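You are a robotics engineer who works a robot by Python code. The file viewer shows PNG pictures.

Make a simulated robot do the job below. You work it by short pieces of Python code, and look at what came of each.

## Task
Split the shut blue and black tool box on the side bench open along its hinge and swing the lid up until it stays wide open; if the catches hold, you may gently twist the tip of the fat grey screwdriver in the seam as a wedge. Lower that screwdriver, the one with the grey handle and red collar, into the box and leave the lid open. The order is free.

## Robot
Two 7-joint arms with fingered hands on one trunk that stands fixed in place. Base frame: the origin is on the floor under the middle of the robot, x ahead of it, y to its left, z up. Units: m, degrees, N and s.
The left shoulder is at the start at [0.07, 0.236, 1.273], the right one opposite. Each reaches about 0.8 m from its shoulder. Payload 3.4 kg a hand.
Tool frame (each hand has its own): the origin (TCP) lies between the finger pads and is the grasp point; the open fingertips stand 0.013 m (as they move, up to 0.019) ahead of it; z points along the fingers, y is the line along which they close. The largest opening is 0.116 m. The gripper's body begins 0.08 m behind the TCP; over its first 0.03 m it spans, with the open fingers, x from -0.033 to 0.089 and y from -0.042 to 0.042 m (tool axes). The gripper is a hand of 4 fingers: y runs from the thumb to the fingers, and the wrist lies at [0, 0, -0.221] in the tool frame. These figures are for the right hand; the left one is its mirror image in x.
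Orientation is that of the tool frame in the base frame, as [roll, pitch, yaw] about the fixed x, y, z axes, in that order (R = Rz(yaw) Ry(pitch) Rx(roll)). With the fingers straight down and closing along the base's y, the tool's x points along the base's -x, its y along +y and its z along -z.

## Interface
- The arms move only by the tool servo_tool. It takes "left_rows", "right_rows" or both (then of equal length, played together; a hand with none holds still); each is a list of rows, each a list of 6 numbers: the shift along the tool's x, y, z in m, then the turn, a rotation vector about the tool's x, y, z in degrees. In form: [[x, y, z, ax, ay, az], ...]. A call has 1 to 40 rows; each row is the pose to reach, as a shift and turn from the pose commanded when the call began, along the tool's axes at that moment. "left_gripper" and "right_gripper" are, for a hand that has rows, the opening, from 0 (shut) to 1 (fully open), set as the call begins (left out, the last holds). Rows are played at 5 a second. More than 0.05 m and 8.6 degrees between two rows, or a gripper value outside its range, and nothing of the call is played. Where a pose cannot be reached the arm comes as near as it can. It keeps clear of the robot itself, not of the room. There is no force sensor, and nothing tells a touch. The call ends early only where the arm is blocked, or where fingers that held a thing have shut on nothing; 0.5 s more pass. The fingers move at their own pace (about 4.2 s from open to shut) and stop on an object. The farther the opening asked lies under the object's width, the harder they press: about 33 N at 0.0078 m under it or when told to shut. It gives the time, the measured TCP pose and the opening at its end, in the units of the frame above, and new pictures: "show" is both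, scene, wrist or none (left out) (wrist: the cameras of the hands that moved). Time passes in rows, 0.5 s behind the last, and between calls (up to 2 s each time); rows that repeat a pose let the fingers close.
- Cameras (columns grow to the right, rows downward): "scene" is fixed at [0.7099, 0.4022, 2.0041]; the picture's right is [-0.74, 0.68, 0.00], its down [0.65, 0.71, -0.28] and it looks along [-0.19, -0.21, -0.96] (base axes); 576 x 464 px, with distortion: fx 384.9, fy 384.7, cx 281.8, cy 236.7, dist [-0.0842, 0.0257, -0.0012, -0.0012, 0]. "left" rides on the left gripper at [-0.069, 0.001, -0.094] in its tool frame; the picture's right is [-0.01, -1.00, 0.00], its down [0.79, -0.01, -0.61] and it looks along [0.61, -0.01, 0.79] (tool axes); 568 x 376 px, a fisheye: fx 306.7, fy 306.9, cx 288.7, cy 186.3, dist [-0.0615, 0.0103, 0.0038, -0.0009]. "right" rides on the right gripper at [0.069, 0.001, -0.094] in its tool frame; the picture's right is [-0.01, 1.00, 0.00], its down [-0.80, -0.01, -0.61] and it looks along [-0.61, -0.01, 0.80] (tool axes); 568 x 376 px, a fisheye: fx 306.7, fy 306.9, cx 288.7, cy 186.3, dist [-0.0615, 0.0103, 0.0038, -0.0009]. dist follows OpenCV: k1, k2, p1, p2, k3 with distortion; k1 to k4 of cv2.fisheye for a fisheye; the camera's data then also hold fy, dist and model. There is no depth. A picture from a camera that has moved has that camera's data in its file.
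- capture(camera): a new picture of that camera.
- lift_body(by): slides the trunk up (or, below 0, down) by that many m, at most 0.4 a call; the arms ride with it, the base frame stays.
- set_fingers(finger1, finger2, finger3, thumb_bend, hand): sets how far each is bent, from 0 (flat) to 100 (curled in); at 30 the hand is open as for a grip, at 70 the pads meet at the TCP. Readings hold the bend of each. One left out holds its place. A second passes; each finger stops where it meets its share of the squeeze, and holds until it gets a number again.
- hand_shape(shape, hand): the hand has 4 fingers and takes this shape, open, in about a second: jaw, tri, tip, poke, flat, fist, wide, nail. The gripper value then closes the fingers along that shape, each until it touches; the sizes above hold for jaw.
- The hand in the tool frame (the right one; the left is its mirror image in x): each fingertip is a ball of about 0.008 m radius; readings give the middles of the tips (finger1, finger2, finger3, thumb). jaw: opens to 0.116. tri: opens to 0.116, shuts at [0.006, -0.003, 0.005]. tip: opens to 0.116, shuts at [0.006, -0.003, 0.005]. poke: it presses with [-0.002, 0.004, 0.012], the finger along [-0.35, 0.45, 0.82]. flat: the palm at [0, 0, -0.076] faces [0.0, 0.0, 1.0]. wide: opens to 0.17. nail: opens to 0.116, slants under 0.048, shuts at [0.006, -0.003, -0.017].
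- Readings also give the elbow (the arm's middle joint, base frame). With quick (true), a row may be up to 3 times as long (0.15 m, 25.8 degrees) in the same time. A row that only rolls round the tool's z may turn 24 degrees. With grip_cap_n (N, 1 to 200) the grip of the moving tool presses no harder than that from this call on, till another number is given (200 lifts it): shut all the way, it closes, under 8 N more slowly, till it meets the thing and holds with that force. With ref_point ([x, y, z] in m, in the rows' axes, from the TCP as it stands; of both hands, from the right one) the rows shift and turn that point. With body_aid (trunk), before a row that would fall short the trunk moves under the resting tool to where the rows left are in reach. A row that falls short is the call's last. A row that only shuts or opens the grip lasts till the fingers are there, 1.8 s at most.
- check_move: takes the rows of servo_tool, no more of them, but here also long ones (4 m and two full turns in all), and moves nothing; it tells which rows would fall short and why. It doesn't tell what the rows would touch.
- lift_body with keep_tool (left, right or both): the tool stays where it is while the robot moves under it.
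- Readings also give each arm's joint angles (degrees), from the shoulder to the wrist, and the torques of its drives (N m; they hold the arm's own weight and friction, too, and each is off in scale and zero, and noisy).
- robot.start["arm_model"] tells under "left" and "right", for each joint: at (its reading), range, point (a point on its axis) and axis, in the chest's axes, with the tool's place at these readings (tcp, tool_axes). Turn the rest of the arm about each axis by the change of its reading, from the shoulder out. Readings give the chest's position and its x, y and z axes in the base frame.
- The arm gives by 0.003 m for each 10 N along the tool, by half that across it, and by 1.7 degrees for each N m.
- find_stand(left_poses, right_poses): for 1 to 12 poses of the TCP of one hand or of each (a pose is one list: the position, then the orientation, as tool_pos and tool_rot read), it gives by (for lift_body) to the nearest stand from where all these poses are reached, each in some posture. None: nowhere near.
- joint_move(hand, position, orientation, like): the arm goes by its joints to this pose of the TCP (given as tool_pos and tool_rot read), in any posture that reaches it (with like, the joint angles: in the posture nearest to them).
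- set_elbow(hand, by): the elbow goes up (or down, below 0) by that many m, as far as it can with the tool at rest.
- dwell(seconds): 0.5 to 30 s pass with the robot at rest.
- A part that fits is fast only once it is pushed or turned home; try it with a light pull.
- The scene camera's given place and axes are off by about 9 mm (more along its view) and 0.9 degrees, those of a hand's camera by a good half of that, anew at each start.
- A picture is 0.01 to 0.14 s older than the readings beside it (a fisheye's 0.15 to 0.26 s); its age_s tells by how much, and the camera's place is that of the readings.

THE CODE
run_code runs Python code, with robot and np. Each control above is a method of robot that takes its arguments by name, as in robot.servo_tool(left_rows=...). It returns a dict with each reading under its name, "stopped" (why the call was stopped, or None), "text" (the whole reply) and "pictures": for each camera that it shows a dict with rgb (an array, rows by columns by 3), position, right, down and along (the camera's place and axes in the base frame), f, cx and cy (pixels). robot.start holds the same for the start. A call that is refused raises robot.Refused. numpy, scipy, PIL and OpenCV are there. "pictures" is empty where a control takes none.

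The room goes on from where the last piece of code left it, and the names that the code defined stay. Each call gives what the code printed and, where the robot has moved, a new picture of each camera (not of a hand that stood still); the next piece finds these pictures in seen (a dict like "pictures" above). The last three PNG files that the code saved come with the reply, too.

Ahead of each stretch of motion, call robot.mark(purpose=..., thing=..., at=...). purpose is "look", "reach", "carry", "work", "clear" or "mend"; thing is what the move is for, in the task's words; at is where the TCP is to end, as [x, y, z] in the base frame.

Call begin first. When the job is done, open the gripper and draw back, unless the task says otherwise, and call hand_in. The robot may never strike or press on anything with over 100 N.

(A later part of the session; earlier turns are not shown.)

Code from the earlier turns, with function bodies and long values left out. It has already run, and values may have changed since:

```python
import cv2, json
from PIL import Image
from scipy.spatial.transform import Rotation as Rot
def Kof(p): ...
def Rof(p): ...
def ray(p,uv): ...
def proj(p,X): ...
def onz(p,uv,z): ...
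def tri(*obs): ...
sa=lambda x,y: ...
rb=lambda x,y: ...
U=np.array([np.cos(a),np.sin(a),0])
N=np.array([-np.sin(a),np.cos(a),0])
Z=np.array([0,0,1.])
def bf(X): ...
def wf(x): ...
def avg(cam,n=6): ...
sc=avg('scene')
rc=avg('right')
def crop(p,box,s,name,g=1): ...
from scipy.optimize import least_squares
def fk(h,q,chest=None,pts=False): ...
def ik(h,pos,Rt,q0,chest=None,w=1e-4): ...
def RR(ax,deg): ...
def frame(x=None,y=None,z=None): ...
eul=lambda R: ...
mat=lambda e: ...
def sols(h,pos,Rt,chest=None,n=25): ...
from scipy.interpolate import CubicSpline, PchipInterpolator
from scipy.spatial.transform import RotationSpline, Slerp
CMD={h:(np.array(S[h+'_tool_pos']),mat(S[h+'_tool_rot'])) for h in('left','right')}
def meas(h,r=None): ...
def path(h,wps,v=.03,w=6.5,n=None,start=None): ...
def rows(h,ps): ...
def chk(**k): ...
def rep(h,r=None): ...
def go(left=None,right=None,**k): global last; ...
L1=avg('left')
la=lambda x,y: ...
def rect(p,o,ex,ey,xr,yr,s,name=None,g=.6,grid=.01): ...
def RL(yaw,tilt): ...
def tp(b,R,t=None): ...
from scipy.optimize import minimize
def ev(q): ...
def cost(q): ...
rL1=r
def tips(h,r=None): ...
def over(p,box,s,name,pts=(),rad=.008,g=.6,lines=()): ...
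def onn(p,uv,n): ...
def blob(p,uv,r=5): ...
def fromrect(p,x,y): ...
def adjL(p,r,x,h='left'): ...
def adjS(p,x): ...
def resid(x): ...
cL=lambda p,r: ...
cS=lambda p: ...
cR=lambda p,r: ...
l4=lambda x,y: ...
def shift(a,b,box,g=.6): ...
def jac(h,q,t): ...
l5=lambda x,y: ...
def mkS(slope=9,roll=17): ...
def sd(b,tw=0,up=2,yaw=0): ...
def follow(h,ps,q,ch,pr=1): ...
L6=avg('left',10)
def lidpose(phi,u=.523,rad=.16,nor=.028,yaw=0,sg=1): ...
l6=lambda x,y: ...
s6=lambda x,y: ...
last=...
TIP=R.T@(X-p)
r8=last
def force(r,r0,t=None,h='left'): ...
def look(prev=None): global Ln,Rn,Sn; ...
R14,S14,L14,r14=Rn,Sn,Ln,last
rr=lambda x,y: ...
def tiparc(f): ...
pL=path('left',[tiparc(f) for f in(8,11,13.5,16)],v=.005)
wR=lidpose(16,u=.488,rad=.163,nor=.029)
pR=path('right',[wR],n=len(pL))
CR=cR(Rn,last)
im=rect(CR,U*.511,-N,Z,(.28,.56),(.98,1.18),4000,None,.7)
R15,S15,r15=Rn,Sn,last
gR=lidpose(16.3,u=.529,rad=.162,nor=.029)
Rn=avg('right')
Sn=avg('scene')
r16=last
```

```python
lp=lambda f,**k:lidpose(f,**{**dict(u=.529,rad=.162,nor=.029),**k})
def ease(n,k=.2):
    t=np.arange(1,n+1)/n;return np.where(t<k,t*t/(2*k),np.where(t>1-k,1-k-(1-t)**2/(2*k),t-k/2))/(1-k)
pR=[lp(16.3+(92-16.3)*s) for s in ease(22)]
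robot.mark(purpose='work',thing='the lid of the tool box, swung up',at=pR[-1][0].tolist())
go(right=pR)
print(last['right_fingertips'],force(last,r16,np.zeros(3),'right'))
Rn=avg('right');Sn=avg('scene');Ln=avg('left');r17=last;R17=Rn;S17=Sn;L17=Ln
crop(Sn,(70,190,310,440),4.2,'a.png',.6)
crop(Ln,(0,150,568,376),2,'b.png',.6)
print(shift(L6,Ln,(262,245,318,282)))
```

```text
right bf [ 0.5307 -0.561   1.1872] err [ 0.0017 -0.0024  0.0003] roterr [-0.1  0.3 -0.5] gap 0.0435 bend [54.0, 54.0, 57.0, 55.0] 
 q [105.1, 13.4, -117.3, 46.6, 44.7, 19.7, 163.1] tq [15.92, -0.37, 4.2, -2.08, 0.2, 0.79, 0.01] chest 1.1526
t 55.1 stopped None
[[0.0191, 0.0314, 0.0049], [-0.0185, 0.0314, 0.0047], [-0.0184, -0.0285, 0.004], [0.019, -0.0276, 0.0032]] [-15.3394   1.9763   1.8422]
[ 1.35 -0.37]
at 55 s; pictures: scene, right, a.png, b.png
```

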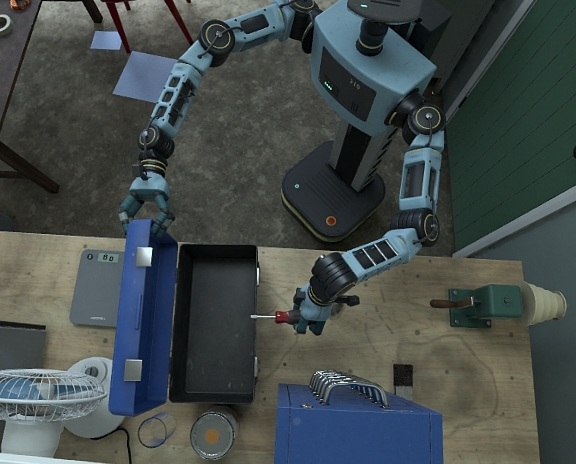

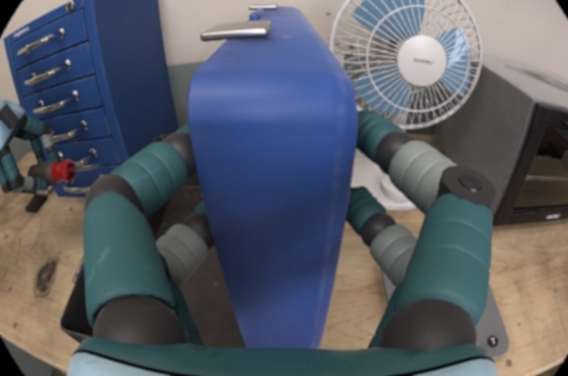

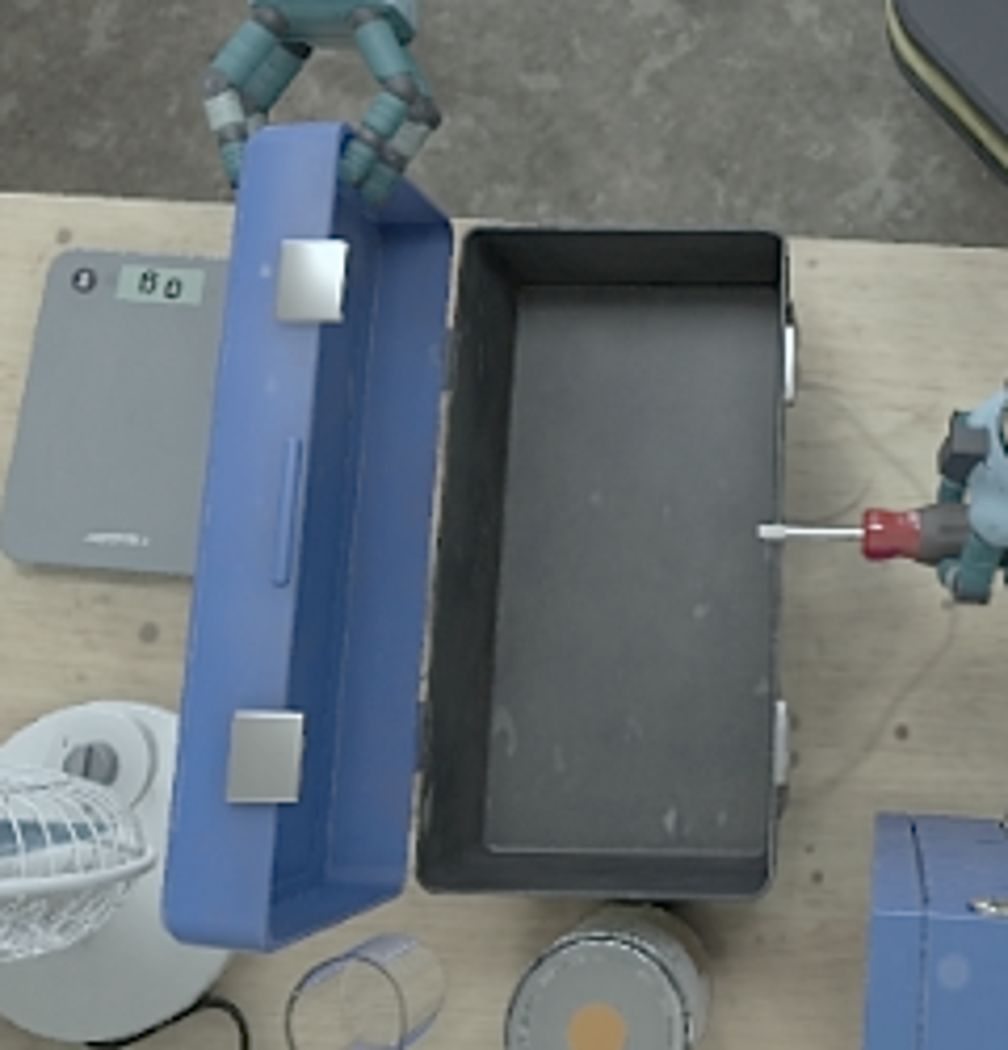

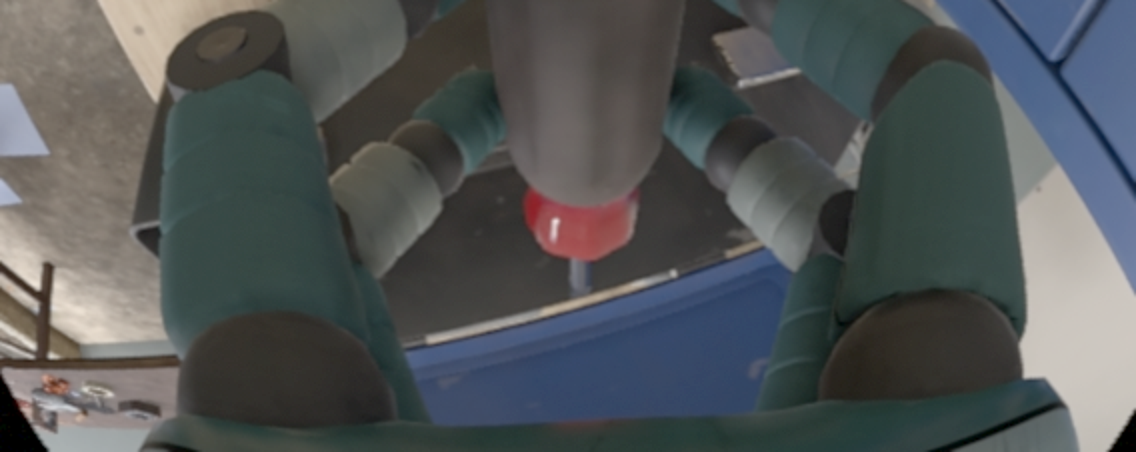

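```python
CS=cS(S17);CR=cR(R17,r17);s17=lambda x,y:(70+x/4.2-.5,190+y/4.2-.5)
for n,a_ in(('rear near',(461,260)),('rear far',(417,865)),('front near',(787,265)),('front far',(775,860)),('near',(620,229)),('far',(600,895)),('hinge1',(449,357)),('hinge2',(421,735))):print(n,bf(onz(CS,s17(*a_),1.025)))
for n,a_ in(('floor rn',(519,286)),('floor rf',(484,848))):print(n,bf(onz(CS,s17(*a_),.903)))
print('start',[bf(onz(cS(sc),sa(*a_),z)) for a_,z in(((503,130),1.03),((495,800),1.03),((320,88),1.065),((290,837),1.065))])
print('hub',*tri((CR,(423,61)),(cR(R14,r14),(368.5,202.5)),(cL(L1,rL1),la(618,942))))
obs=[(cR(R14,r14),(295+x/7-.5,130+y/7-.5)) for x,y in((120,340),(300,140),(550,70),(780,160),(868,340),(450,720),(200,630),(700,640))]+[(cS(S15),(x/5.5-.5,330+y/5.5-.5)) for x,y in((20,385),(250,396),(450,388),(560,366),(585,350))]+[(CR,uv) for uv in((331.5,48),(481,50),(410,127),(455,110),(340,12))]
def fr(x):
    c=wf(x[:3]);nn=RR(Z,x[4])@RR(N,x[5])@U;t=np.linspace(0,2*np.pi,720);e1=np.cross(nn,Z);e1/=np.linalg.norm(e1);e2=np.cross(nn,e1)
    C=c+x[3]*(np.cos(t)[:,None]*e1+np.sin(t)[:,None]*e2)
    return [np.min(np.linalg.norm(np.cross(C-o_,d_),axis=1)) for o_,d_ in RY]
RY=[ray(p_,uv) for p_,uv in obs]
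o=least_squares(fr,[.875,-.743,1.166,.128,0,0],x_scale=[.01]*4+[3,3],diff_step=1e-3);print(o.x,np.round(fr(o.x),3))
print('lid far top corner',bf(onz(CS,s17(165,900),1.22)))
crop(R17,(220,0,500,150),4,'a.png',.8)
```

```text
rear near [ 0.5383 -0.5217  1.025 ]
rear far [ 0.8957 -0.5138  1.025 ]
front near [ 0.5357 -0.3175  1.025 ]
front far [ 0.8855 -0.3094  1.025 ]
near [ 0.5154 -0.4233  1.025 ]
far [ 0.9077 -0.4078  1.025 ]
hinge1 [ 0.6001 -0.5231  1.025 ]
hinge2 [ 0.8238 -0.5182  1.025 ]
floor rn [ 0.5257 -0.513   0.903 ]
floor rf [ 0.8979 -0.5044  0.903 ]
start [array([ 0.5253, -0.3062,  1.03  ]), array([ 0.8914, -0.2958,  1.03  ]), array([ 0.5129, -0.4083,  1.065 ]), array([ 0.9087, -0.3973,  1.065 ])]
hub [1.1119 0.1035 1.1669] [0.0027, 0.0074, 0.0062]
[ 0.8837 -0.7547  1.1638  0.1303 -2.8566  0.4058] [0.001 0.001 0.    0.001 0.    0.001 0.004 0.    0.001 0.001 0.    0.    0.004 0.002 0.003 0.    0.001 0.   ]
lid far top corner [ 0.8933 -0.5763  1.22  ]
at 55 s; pictures: a.png
```

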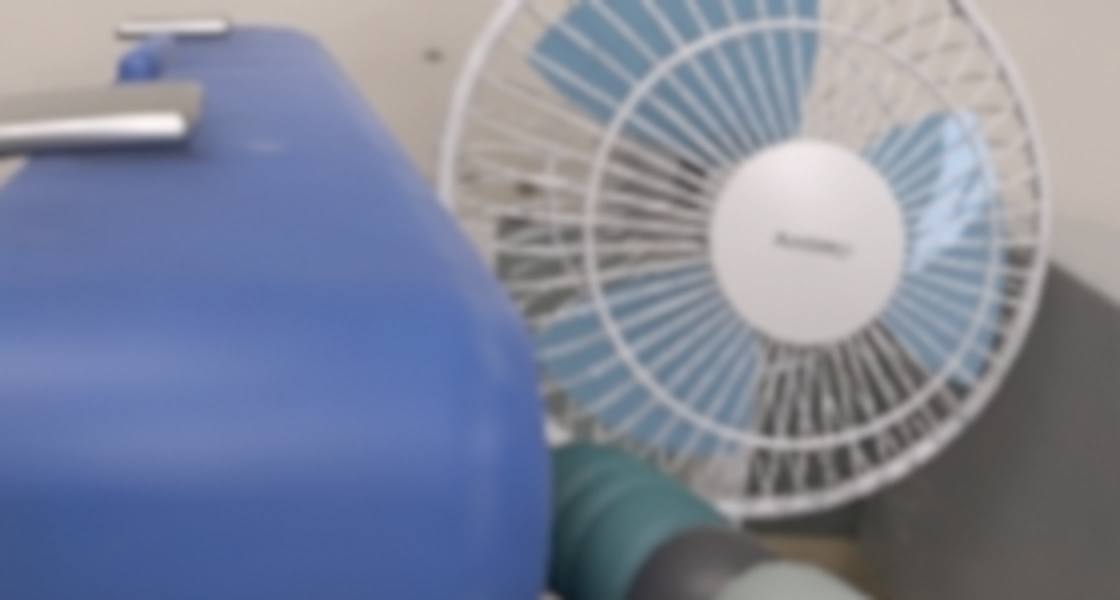

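```python
pR=[lp(92+7*s) for s in ease(6)]
robot.mark(purpose='work',thing='the lid of the tool box, let back wide open',at=pR[-1][0].tolist())
go(right=pR,right_gripper=.6)
print(last['right_fingertips'])
Rn=avg('right');Sn=avg('scene');r18=last;R18=Rn;S18=Sn
crop(Sn,(70,190,310,440),4.2,'a.png',.6)
def lidang(Sx):
    out=[]
    for bx in((134,245,155,269),(122,357,144,383)):
        c0=np.array([(bx[0]+bx[2])/2,(bx[1]+bx[3])/2])
        m=cv2.matchTemplate(Sx['rgb'][bx[1]-12:bx[3]+12,bx[0]-50:bx[2]+10],S17['rgb'][bx[1]:bx[3],bx[0]:bx[2]],cv2.TM_CCOEFF_NORMED);_,sc_,_,l=cv2.minMaxLoc(m)
        d=np.array(l)-[50,12];X0=onz(cS(S17),c0,1.237);H=wf([0,-.522,1.026]);fs=np.arange(-5,30,.1)
        e=[abs(proj(cS(S17),H+RR(U,f)@(X0-H))[0][0]-c0[0]-d[0]) for f in fs];out.append((round(92+fs[np.argmin(e)],1),round(sc_,2)))
    return out
print(lidang(Sn),shift(S17,Sn,(235,385,262,408)),shift(S17,Sn,(240,238,264,256)))
```

```text
right bf [ 0.5286 -0.5789  1.182 ] err [-0.0004 -0.0009  0.0005] roterr [-0.3  0.3  0.1] gap 0.0705 bend [44.0, 46.0, 46.0, 47.0] 
 q [104.9, 9.2, -125.7, 37.6, 49.6, 26.8, 172.8] tq [17.02, -1.64, 4.32, -2.87, 0.3, 0.71, -0.08] chest 1.1529
t 56.9 stopped None
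[[0.019, 0.046, 0.0054], [-0.0183, 0.0434, 0.0049], [-0.0188, -0.0425, 0.0059], [0.0194, -0.0423, 0.0039]]
[(np.float64(103.7), 0.79), (np.float64(103.5), 0.86)] [ 0.03 -0.02] [-0.01  0.01]
at 57 s; pictures: scene, right, a.png
```

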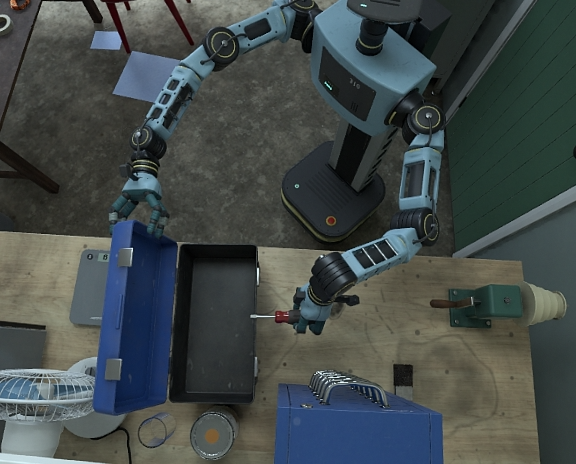

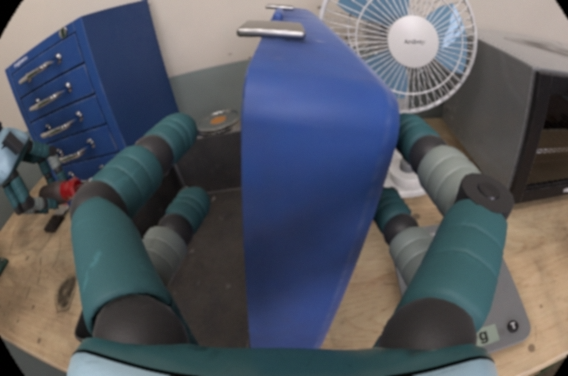

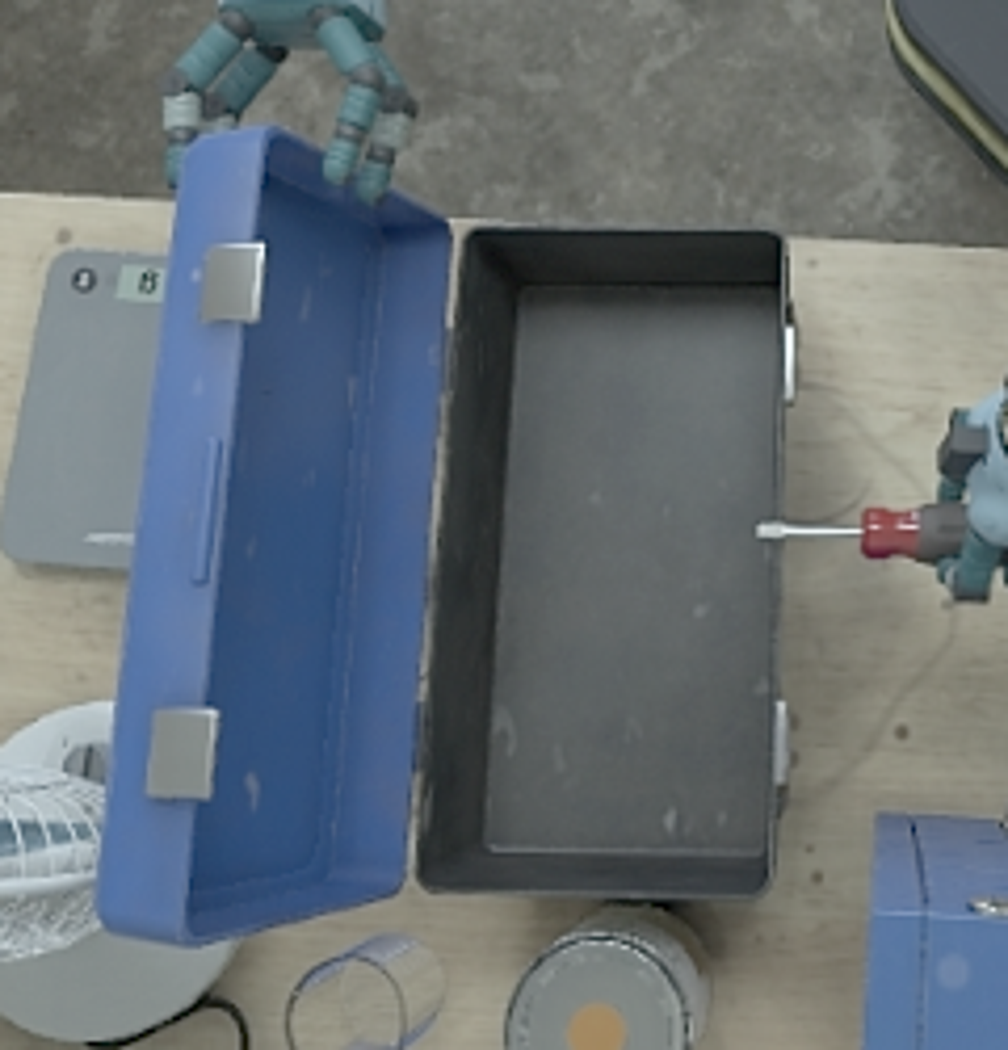

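```python
robot.mark(purpose='clear',thing='the lid of the tool box',at=CMD['right'][0].tolist())
go(right=[CMD['right']],right_gripper=1.)
print(last['right_fingertips'])
Rn=avg('right');Sn=avg('scene');r19=last;R19=Rn;S19=Sn
crop(Sn,(40,190,280,440),4.2,'a.png',.7)
crop(Rn,(220,0,500,200),4,'b.png',.8)
print(lidang(Sn),shift(S17,Sn,(235,385,262,408)),shift(S17,Sn,(240,238,264,256)),'fan',shift(sc,Sn,(5,365,70,455)))
```

```text
right bf [ 0.5297 -0.5779  1.1819] err [0.0007 0.0001 0.0004] roterr [ 0.1  0.1 -0.1] gap 0.1161 bend [30.0, 30.0, 30.0, 26.0] 
 q [105.0, 9.6, -125.6, 38.6, 50.8, 26.4, 171.6] tq [16.48, 0.26, 3.47, -4.0, 0.35, 0.28, 0.01] chest 1.1529
t 58.8 stopped None
[[0.0192, 0.0663, 0.0045], [-0.0192, 0.0658, 0.0045], [-0.0188, -0.0658, 0.0057], [0.0192, -0.066, 0.005]]
[(np.float64(105.8), 0.73), (np.float64(106.0), 0.82)] [ 0.03 -0.02] [-0.01  0.02] fan [-0.03  0.01]
at 59 s; pictures: scene, right, a.png, b.png
```

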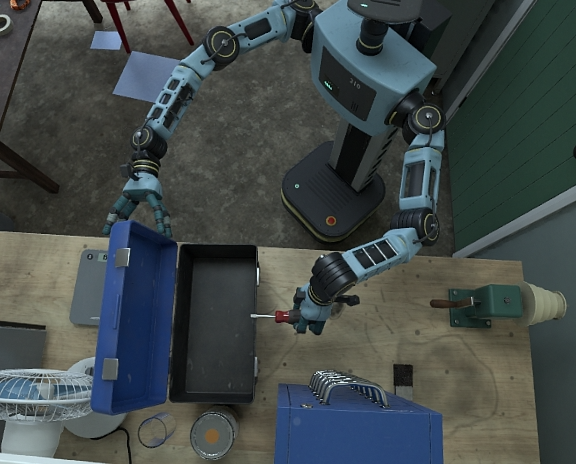

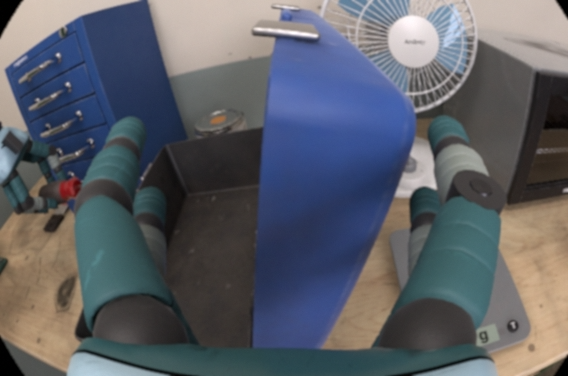

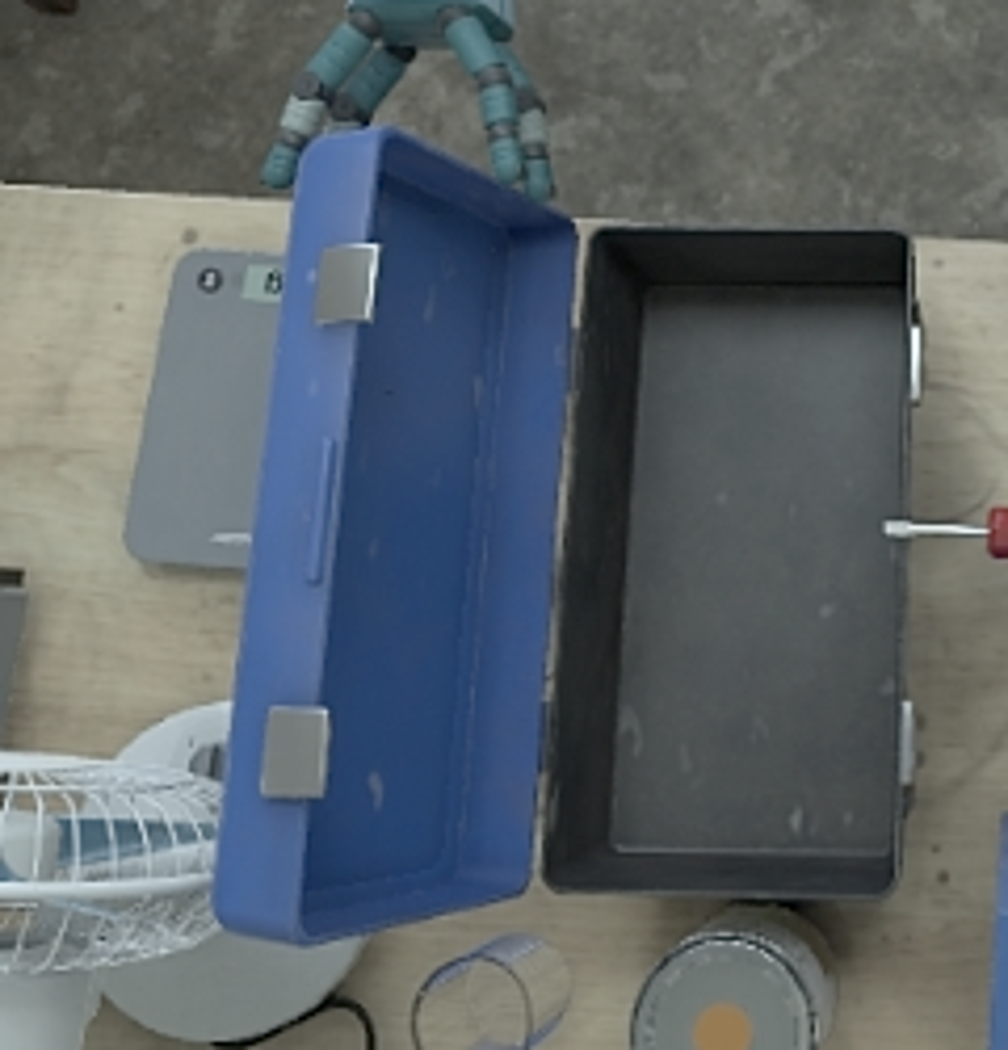

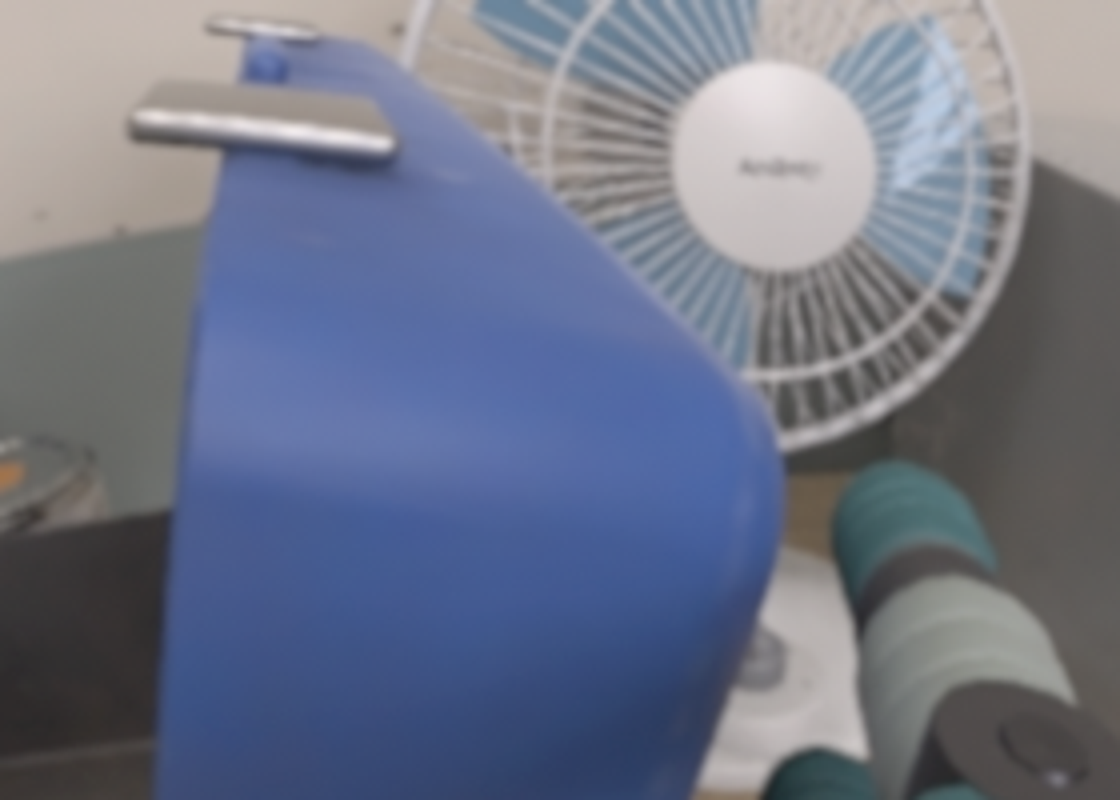

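```python
ch=last['chest position'][2];SH=fk('left',last['left_joint angles'],ch,True)[2][1];print(bf(SH))
for q4 in(2,10,15,20,30):
    q=np.array(last['left_joint angles']);q[3]=q4;print(q4,np.linalg.norm(fk('left',q,ch,True)[2][5]-SH))
sp=[]
for x in(-.019,.019):
    for s in(-1,1):
        for y,z,r_ in((.034,.005,.008),(.043,-.015,.01),(.051,-.037,.011),(.04,-.06,.01)): sp.append([x,s*y,z,r_])
for z in np.arange(-.085,-.125,-.008):
    for x in(-.023,.023):
        for y in(-.032,.032): sp.append([x,y,z,.01])
for z in np.arange(-.13,-.23,-.015): sp.append([0,0,z,.036])
for x,z in((-.073,-.097),(-.075,-.11),(-.06,-.125),(-.045,-.13)): sp.append([x,0,z,.018])
sp.append([*TIP,.004]);sp.append([-.025,0,-.003,.018]);sp=np.array(sp)
BY=RR(Z,1.4);BC=wf([.7115,-.4155,0])
def clear(p,R):
    c=bf((p+sp[:,:3]@R.T-BC)@BY);a=.196-.004-np.abs(c[:,0]);b=.1025-.004-np.abs(c[:,1]);tap=np.clip((1.025-c[:,2])/.125,0,1)*.005
    d=np.minimum(a,b)-tap;h=np.maximum(c[:,2]-1.025,0)
    return np.where(h>0,np.hypot(np.maximum(d,0),h),d)-sp[:,3]
def inpose(u,n,hd,roll,pit,z=.924):
    a=RR(Z,hd)@U;y=np.cross(-Z,a);R=RR(y,pit)@RR(a,-roll)@RR(y,8.5)@frame(x=a,z=-Z);return wf([u,n,z]),R
print(bf(inpose(.6,-.4,0,20,5)[1][:,2]))
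wd=lambda p,R:np.linalg.norm(p-.221*R[:,2]-SH)
for hmax,pmax in((0,0),(20,0),(20,8),(20,15),(35,0),(35,8)):
    o=minimize(lambda x:-x[5],[.63,-.41,0,.2,0,0],method='SLSQP',bounds=[(.55,.75),(-.48,-.35),(-.4,hmax/100),(-.1,.45),(0,pmax/100),(-1,1)],constraints=[{'type':'ineq','fun':lambda x:np.r_[clear(*inpose(x[0],x[1],*x[2:5]*100))-x[5],.575-wd(*inpose(x[0],x[1],*x[2:5]*100))]}])
    P_=inpose(o.x[0],o.x[1],*o.x[2:5]*100);print(o.x,ik('left',*P_,[85,10,-50,25,-130,75,150],ch,1e-4))
def overS(p,r,box,s,name):
    pp,R=meas('left',r);im=Image.fromarray(p['rgb']).crop(box);im=np.array(im.resize((int(im.width*s),int(im.height*s)),Image.BICUBIC))
    for c in sp:
        X=pp+R@c[:3];uv=(proj(p,X)[0]+.5-box[:2])*s;cv2.circle(im,tuple(int(v) for v in uv),int(c[3]/((X-p['position'])@p['along'])*385*s),(255,0,0),1)
    Image.fromarray(im).save(name)
overS(cS(S19),r19,(275,245,375,345),9,'a.png')
crop(S15,(205,120,285,240),8,'b.png',.7)
```

```text
[0.2203 0.1097 1.1534]
2 0.5779528686911342
10 0.5798456186379483
15 0.5795978700846282
20 0.5782497599920139
30 0.5722649093928025
[ 0.2282 -0.3383 -0.913 ]
[ 0.6354 -0.4392 -0.      0.3399  0.      0.0075] (array([  75.0596,    9.0317,  -43.9854,   26.7045, -123.6713,   61.1769,  147.0236]), np.float64(1.0834505447361814e-06), np.float64(0.0006846638495420827))
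[ 0.6569 -0.4339  0.2     0.3331  0.      0.0153] (array([  84.673 ,   -2.3505,  -48.7748,    2.    , -128.9   ,   52.3915,  162.7484]), np.float64(0.0018613962360857414), np.float64(0.4646886522996394))
[ 0.6709 -0.4424  0.2     0.3627  0.08    0.0176] (array([  83.4628,   -3.7499,  -53.0006,    2.    , -133.2595,   45.8474,  165.412 ]), np.float64(0.0020398050244477897), np.float64(0.46008406368647314))
[ 0.679  -0.434   0.2     0.336   0.15    0.0192] (array([  83.2628,   -4.8918,  -57.8351,    2.    , -138.1811,   46.4682,  168.7538]), np.float64(0.0020232206844955076), np.float64(0.4607343864258593))
[ 0.6698 -0.4406  0.35    0.3882  0.      0.0215] (array([  83.1962,   -2.4312,  -15.6611,    2.    , -164.    ,   46.4664,  172.    ]), np.float64(0.007406204888526602), np.float64(7.156923674635832))
[ 0.6782 -0.4309  0.35    0.3781  0.08    0.0222] (array([  83.3679,   -2.9004,  -23.4333,    2.    , -164.    ,   47.1675,  172.    ]), np.float64(0.008866835014211724), np.float64(8.610059504541654))
at 59 s; pictures: a.png, b.png
```

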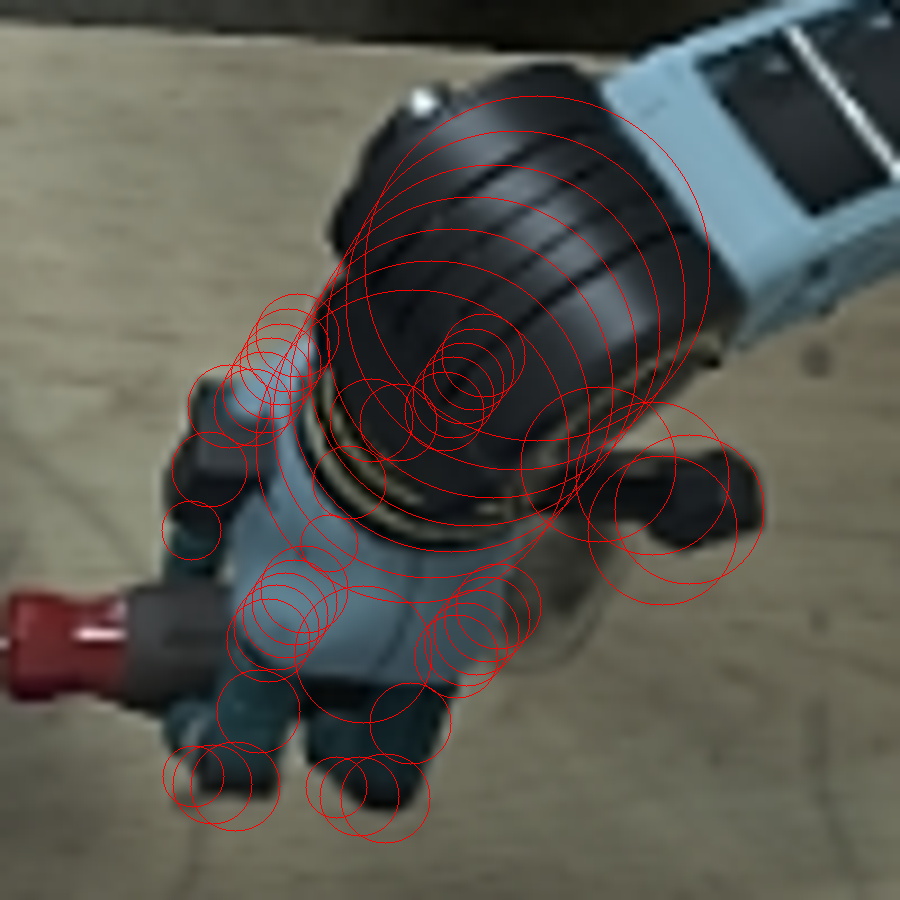

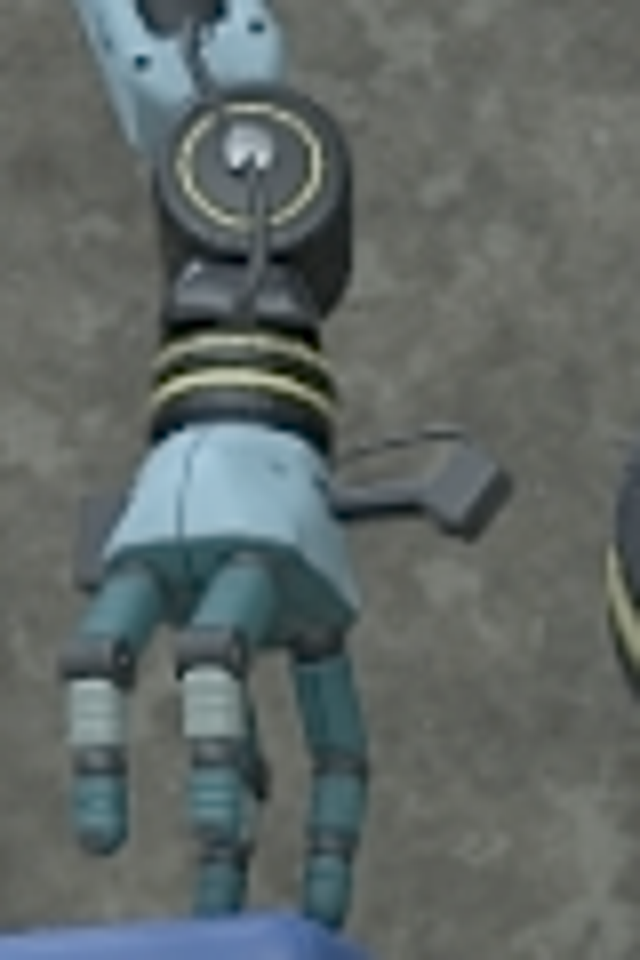

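```python
sp=np.array([s for s in sp if not(s[0]<-.04)]+[[-.074,0,-.103,.017],[-.05,0,-.104,.007]])
SH2=SH+meas('left')[0]-fk('left',last['left_joint angles'],ch)[0];print(bf(SH2))
wd=lambda p,R:np.linalg.norm(p-.221*R[:,2]-SH2)
for hd,pit in((10,0),(20,0),(25,0),(20,4),(25,4)):
  for cl in(.008,.012):
    o=minimize(lambda x:x[2],[.63,-.41,.3],method='SLSQP',constraints=[{'type':'ineq','fun':lambda x:np.r_[clear(*inpose(x[0],x[1],hd,x[2]*100,pit,.927))-cl,.575-wd(*inpose(x[0],x[1],hd,x[2]*100,pit,.927))]}])
    P_=inpose(o.x[0],o.x[1],hd,o.x[2]*100,pit,.927);print(hd,pit,cl,o.x,ik('left',P_[0]-(SH2-SH),P_[1],[85,10,-50,25,-130,75,150],ch,1e-4)[0].round())
```

```text
[0.2243 0.1075 1.1481]
10 0 0.008 [ 0.6376 -0.412   0.2254] [  79.    8.  -50.   27. -130.   72.  162.]
10 0 0.012 [ 0.6428 -0.4224  0.2636] [  78.    8.  -49.   27. -130.   68.  161.]
20 0 0.008 [ 0.6395 -0.4088  0.2191] [  88.   -4.  -51.    2. -131.   66.  164.]
20 0 0.012 [ 0.6454 -0.4182  0.253 ] [  87.   -3.  -50.    2. -130.   62.  164.]
25 0 0.008 [ 0.6392 -0.4062  0.2152] [  88.   -4.  -52.    2. -132.   67.  171.]
25 0 0.012 [ 0.6454 -0.4153  0.2478] [  87.   -4.  -52.    2. -132.   63.  171.]
20 4 0.008 [ 0.6442 -0.4034  0.2025] [  77.    4.  -41.   27. -148.   76.  172.]
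20 4 0.012 [ 0.65   -0.4133  0.2371] [  87.   -4.  -53.    2. -133.   63.  165.]
25 4 0.008 [ 0.6439 -0.402   0.2053] [  87.   -5.  -54.    2. -135.   67.  172.]
25 4 0.012 [ 0.65   -0.4107  0.2366] [  87.   -5.  -54.    2. -134.   63.  172.]
at 59 s; pictures: none, as the robot has not moved
```

```python
A_=inpose(.637,-.390,12,25.5,2,1.075);B_=inpose(.642,-.416,12,25.5,2,.995);C_=inpose(.643,-.4185,12,25.5,2,.940)
M_=(wf([.665,-.30,1.10]),Slerp([0,1],Rot.from_matrix([CMD['left'][1],A_[1]]))(.62).as_matrix())
def seg(W,ns):
    # smooth positions, piecewise turn that ends over the box
    T=np.r_[0,np.cumsum(ns)];s=ease(int(T[-1]),.15)*T[-1];s=np.clip(s,0,T[-1])
    return list(zip(PchipInterpolator(T,np.array([a[0] for a in W]))(s),Slerp(T,Rot.from_matrix([a[1] for a in W]))(s).as_matrix()))
pL=seg([CMD['left'],M_,A_,B_,C_],[10,7,6,5])
back=(wf([.42,-.555,1.17]),lp(85)[1])
pR=path('right',[lp(99,u=.485),back],n=12);pR=pR+[pR[-1]]*(len(pL)-len(pR))
chk(left=pL+[inpose(.643,-.4185,12,25.5,2,.922)],right=pR+pR[-1:])
for p,R in pL[10:]:print(bf(p),clear(p,R).min().round(4),clear(p,R).argmin(),wd(p,R).round(4))
```

```text
every row is in reach
left fingertips at the last pose, as now bent (base frame): [[0.754, 0.161, 0.925], [0.771, 0.195, 0.931], [0.738, 0.216, 0.911], [0.721, 0.183, 0.906]]
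right fingertips at the last pose, as now bent (base frame): [[0.743, -0.108, 1.195], [0.746, -0.11, 1.157], [0.649, -0.021, 1.145], [0.647, -0.018, 1.183]]
[ 0.663  -0.3057  1.0998] 0.0492 0 0.5409
[ 0.6571 -0.322   1.0982] 0.0462 0 0.5441
[ 0.6507 -0.3396  1.095 ] 0.0419 0 0.5477
[ 0.6447 -0.3571  1.0904] 0.0371 0 0.5514
[ 0.6399 -0.3728  1.0849] 0.0381 0 0.5549
[ 0.6372 -0.3852  1.0786] 0.0421 1 0.5576
[ 0.6373 -0.3932  1.0712] 0.0412 9 0.5602
[ 0.6383 -0.4001  1.0585] 0.0353 9 0.5634
[ 0.6395 -0.4064  1.0415] 0.0275 10 0.5659
[ 0.6407 -0.4114  1.023 ] 0.0198 10 0.5679
[ 0.6416 -0.4149  1.0051] 0.0206 10 0.5692
[ 0.6421 -0.4164  0.9901] 0.0215 10 0.5695
[ 0.6425 -0.4172  0.9764] 0.0219 10 0.5697
[ 0.6428 -0.4179  0.9634] 0.0145 45 0.57
[ 0.6429 -0.4183  0.9529] 0.0104 45 0.5702
[ 0.643  -0.4185  0.9456] 0.0095 45 0.5704
[ 0.643  -0.4185  0.9414] 0.0094 45 0.5705
[ 0.643  -0.4185  0.94  ] 0.0093 45 0.5706
at 59 s; pictures: scene
```

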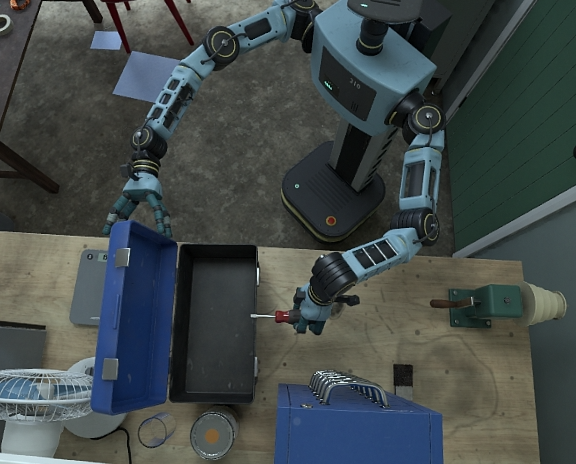

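```python
A_=inpose(.640,-.390,12,25.5,2,1.075);B_=inpose(.6455,-.416,12,25.5,2,.995);C_=inpose(.6465,-.4185,12,25.5,2,.938)
pL=seg([CMD['left'],M_,A_,B_,C_],[10,7,6,5])
t=robot.check_move(left_rows=rows('left',pL+[inpose(.6465,-.4185,12,25.5,2,.922)]))['text'];print(t[:200])
if t.startswith('every'):
    robot.mark(purpose='carry',thing='the fat grey screwdriver, into the tool box',at=C_[0].tolist())
    go(left=pL,right=pR)
    S20=avg('scene');L20=avg('left');R20=avg('right');r20=last
    crop(S20,(150,210,330,420),5,'a.png',.6);crop(L20,(0,0,568,376),2,'b.png',.6)
    print(bf(tips('left')),shift(S17,S20,(235,385,262,408)),lidang(S20))
```

```text
every row is in reach
left fingertips at the last pose, as now bent (base frame): [[0.756, 0.164, 0.925], [0.773, 0.197, 0.931], [0.74, 0.218, 0.911], [0.723, 0.186, 0.906]]
left bf [ 0.6465 -0.4188  0.9364] err [-0.     -0.0003 -0.0016] roterr [-0.  -0.  -0.1] gap 0.0312 bend [61.0, 61.0, 61.0, 59.0] 
 q [75.9, 7.5, -39.9, 31.0, -141.4, 71.9, 163.4] tq [17.0, 0.32, 2.68, 4.11, 0.0, -0.42, 0.03] chest 1.1548
right bf [ 0.4191 -0.5552  1.1703] err [-0.0009 -0.0002  0.0003] roterr [ 0.   0.3 -0. ] gap 0.1161 bend [30.0, 30.0, 30.0, 26.0] 
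 q [106.4, 41.8, -110.2, 83.7, 54.4, 11.2, 133.0] tq [13.53, -0.57, 6.95, -1.55, 0.16, 0.56, -0.05] chest 1.1548
t 65.6 stopped None
[[ 0.6332 -0.4443  0.9392]
 [ 0.6695 -0.4354  0.9462]
 [ 0.6619 -0.3956  0.927 ]
 [ 0.6261 -0.4059  0.92  ]] [-0.02 -0.03] [(np.float64(105.8), 0.73), (np.float64(106.0), 0.82)]
at 66 s; pictures: scene, right, left, a.png, b.png
```

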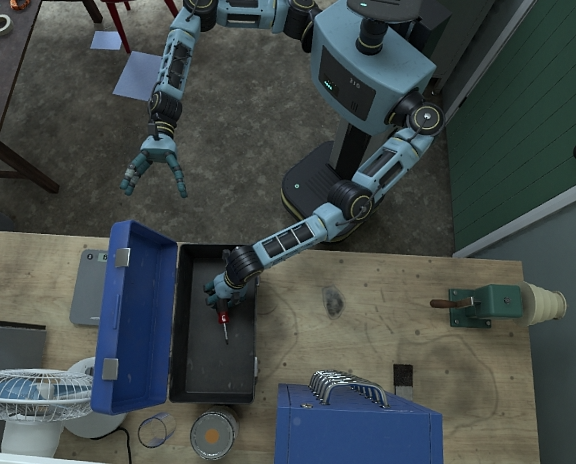

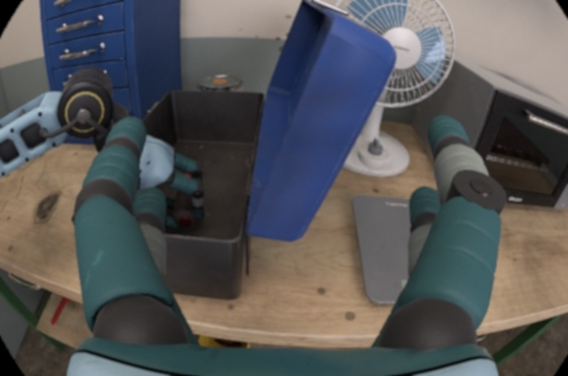

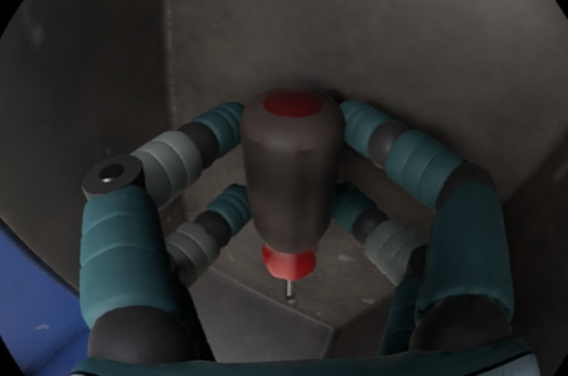

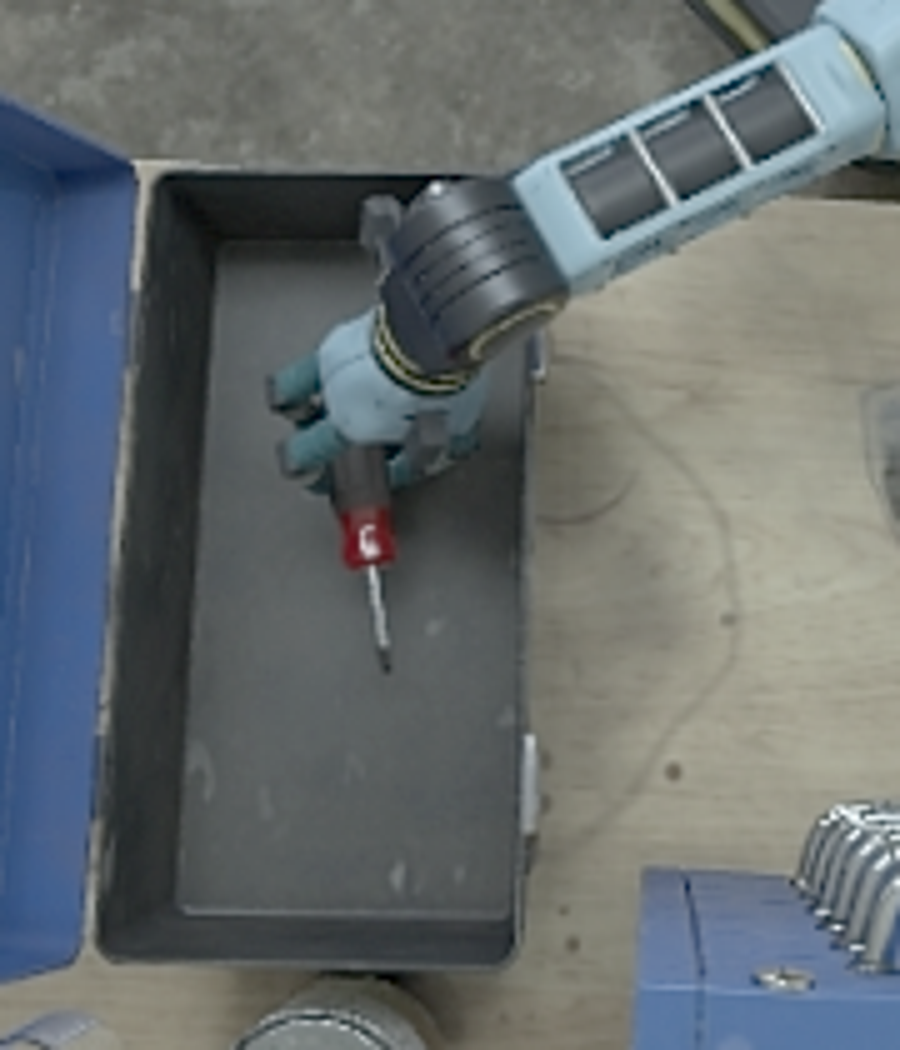

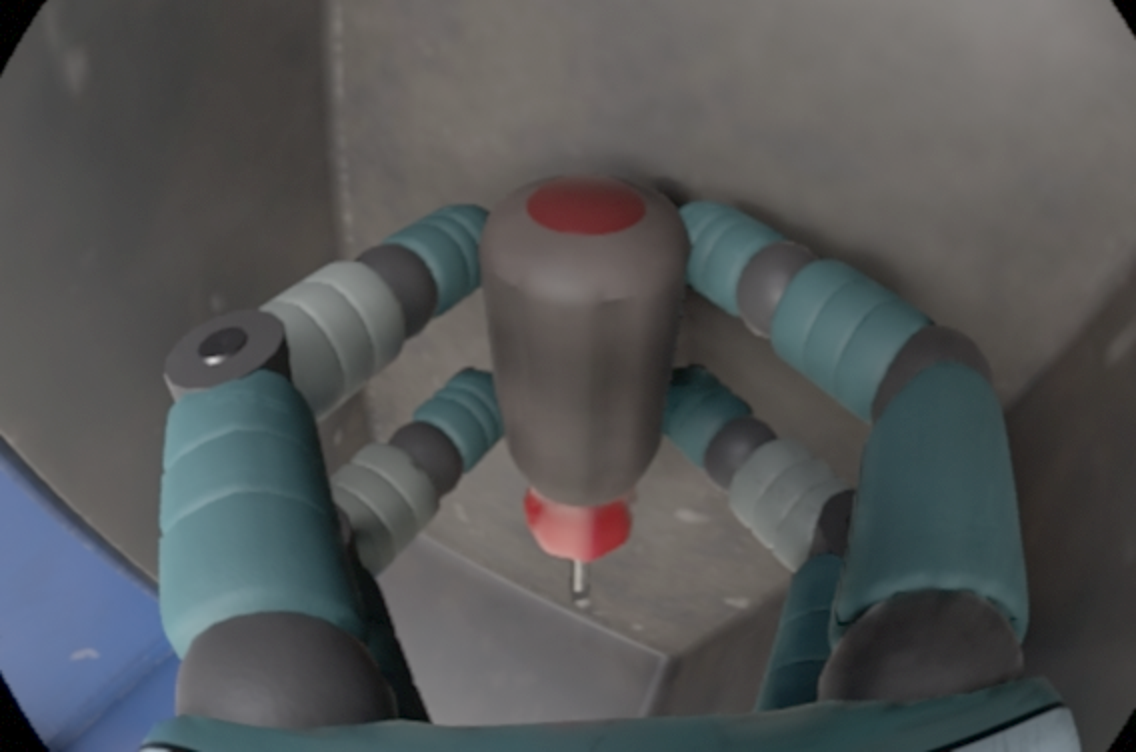

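```python
s20=lambda x,y:(150+x/5-.5,210+y/5-.5);l20=lambda x,y:(x/2-.5,y/2-.5);C20=cL(L20,r20)
for a_,b in(((433,627),(688,516)),((400,877),(583,603)),((460,875),(638,627)),((506,716),(737,603))):
    X,e=tri((cS(S20),s20(*a_)),(C20,l20(*b)));print(bf(X),e)
for z in(.9,.903,.906):print(z,[bf(onz(C20,l20(*b),z)) for b in((333,30),(345,230),(1100,315),(730,620))])
```

```text
[ 0.7433 -0.3733  0.9062] [0.0001, 0.0001]
[ 0.8762 -0.3849  0.909 ] [0.0014, 0.0014]
[ 0.8743 -0.3524  0.9083] [0.0011, 0.0011]
[ 0.79   -0.3306  0.9077] [0.0002, 0.0002]
0.9 [array([ 0.6181, -0.519 ,  0.9   ]), array([ 0.6926, -0.5193,  0.9   ]), array([ 0.6016, -0.319 ,  0.9   ]), array([ 0.8296, -0.3191,  0.9   ])]
0.903 [array([ 0.6165, -0.5159,  0.903 ]), array([ 0.6889, -0.5162,  0.903 ]), array([ 0.6004, -0.3212,  0.903 ]), array([ 0.8224, -0.3213,  0.903 ])]
0.906 [array([ 0.6148, -0.5128,  0.906 ]), array([ 0.6853, -0.5131,  0.906 ]), array([ 0.5992, -0.3234,  0.906 ]), array([ 0.8151, -0.3235,  0.906 ])]
at 66 s; pictures: none, as the robot has not moved
```

```python
D_=inpose(.6465,-.4185,12,25.5,1.2,.9305)
robot.mark(purpose='carry',thing='the fat grey screwdriver, onto the floor of the tool box',at=D_[0].tolist())
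go(left=path('left',[D_],v=.004));print(force(last,r20,np.zeros(3)),bf(tips('left'))[:,2])
E_=(D_[0]+D_[1][:,1]*.006,D_[1])
robot.mark(purpose='clear',thing='the fat grey screwdriver',at=E_[0].tolist())
go(left=path('left',[E_],n=5),left_gripper=.42);print(force(last,r20,np.zeros(3)),bf(tips('left')))
S21=avg('scene');L21=avg('left');r21=last
crop(S21,(150,210,330,420),5,'a.png',.6);crop(L21,(0,0,568,376),2,'b.png',.6)
```

```text
left bf [ 0.6471 -0.4187  0.9307] err [ 0.0006 -0.0002  0.0002] roterr [-0.1 -0.1 -0.2] gap 0.0312 bend [61.0, 61.0, 61.0, 59.0] 
 q [75.7, 7.1, -39.6, 29.5, -140.8, 70.8, 162.8] tq [17.81, 0.37, 2.82, 4.19, 0.08, -0.57, -0.02] chest 1.1548
t 67.0 stopped None
[ 0.0194 -0.4805  0.5837] [0.9338 0.9402 0.921  0.9145]
left bf [ 0.6457 -0.4236  0.9346] err [-0.0018  0.0002  0.0015] roterr [ 0.3  0.1 -0.2] gap 0.0501 bend [53.0, 53.0, 53.0, 52.0] 
 q [81.2, 2.7, -39.2, 17.0, -140.1, 67.4, 158.7] tq [13.65, -0.47, 1.14, 3.08, 0.23, -0.24, 0.08] chest 1.1533
t 69.9 stopped None
[ 0.3247 -2.306  -5.8337] [[ 0.635  -0.4589  0.9408]
 [ 0.671  -0.4497  0.9464]
 [ 0.6596 -0.392   0.9201]
 [ 0.6224 -0.3997  0.9118]]
at 70 s; pictures: scene, left, a.png, b.png
```

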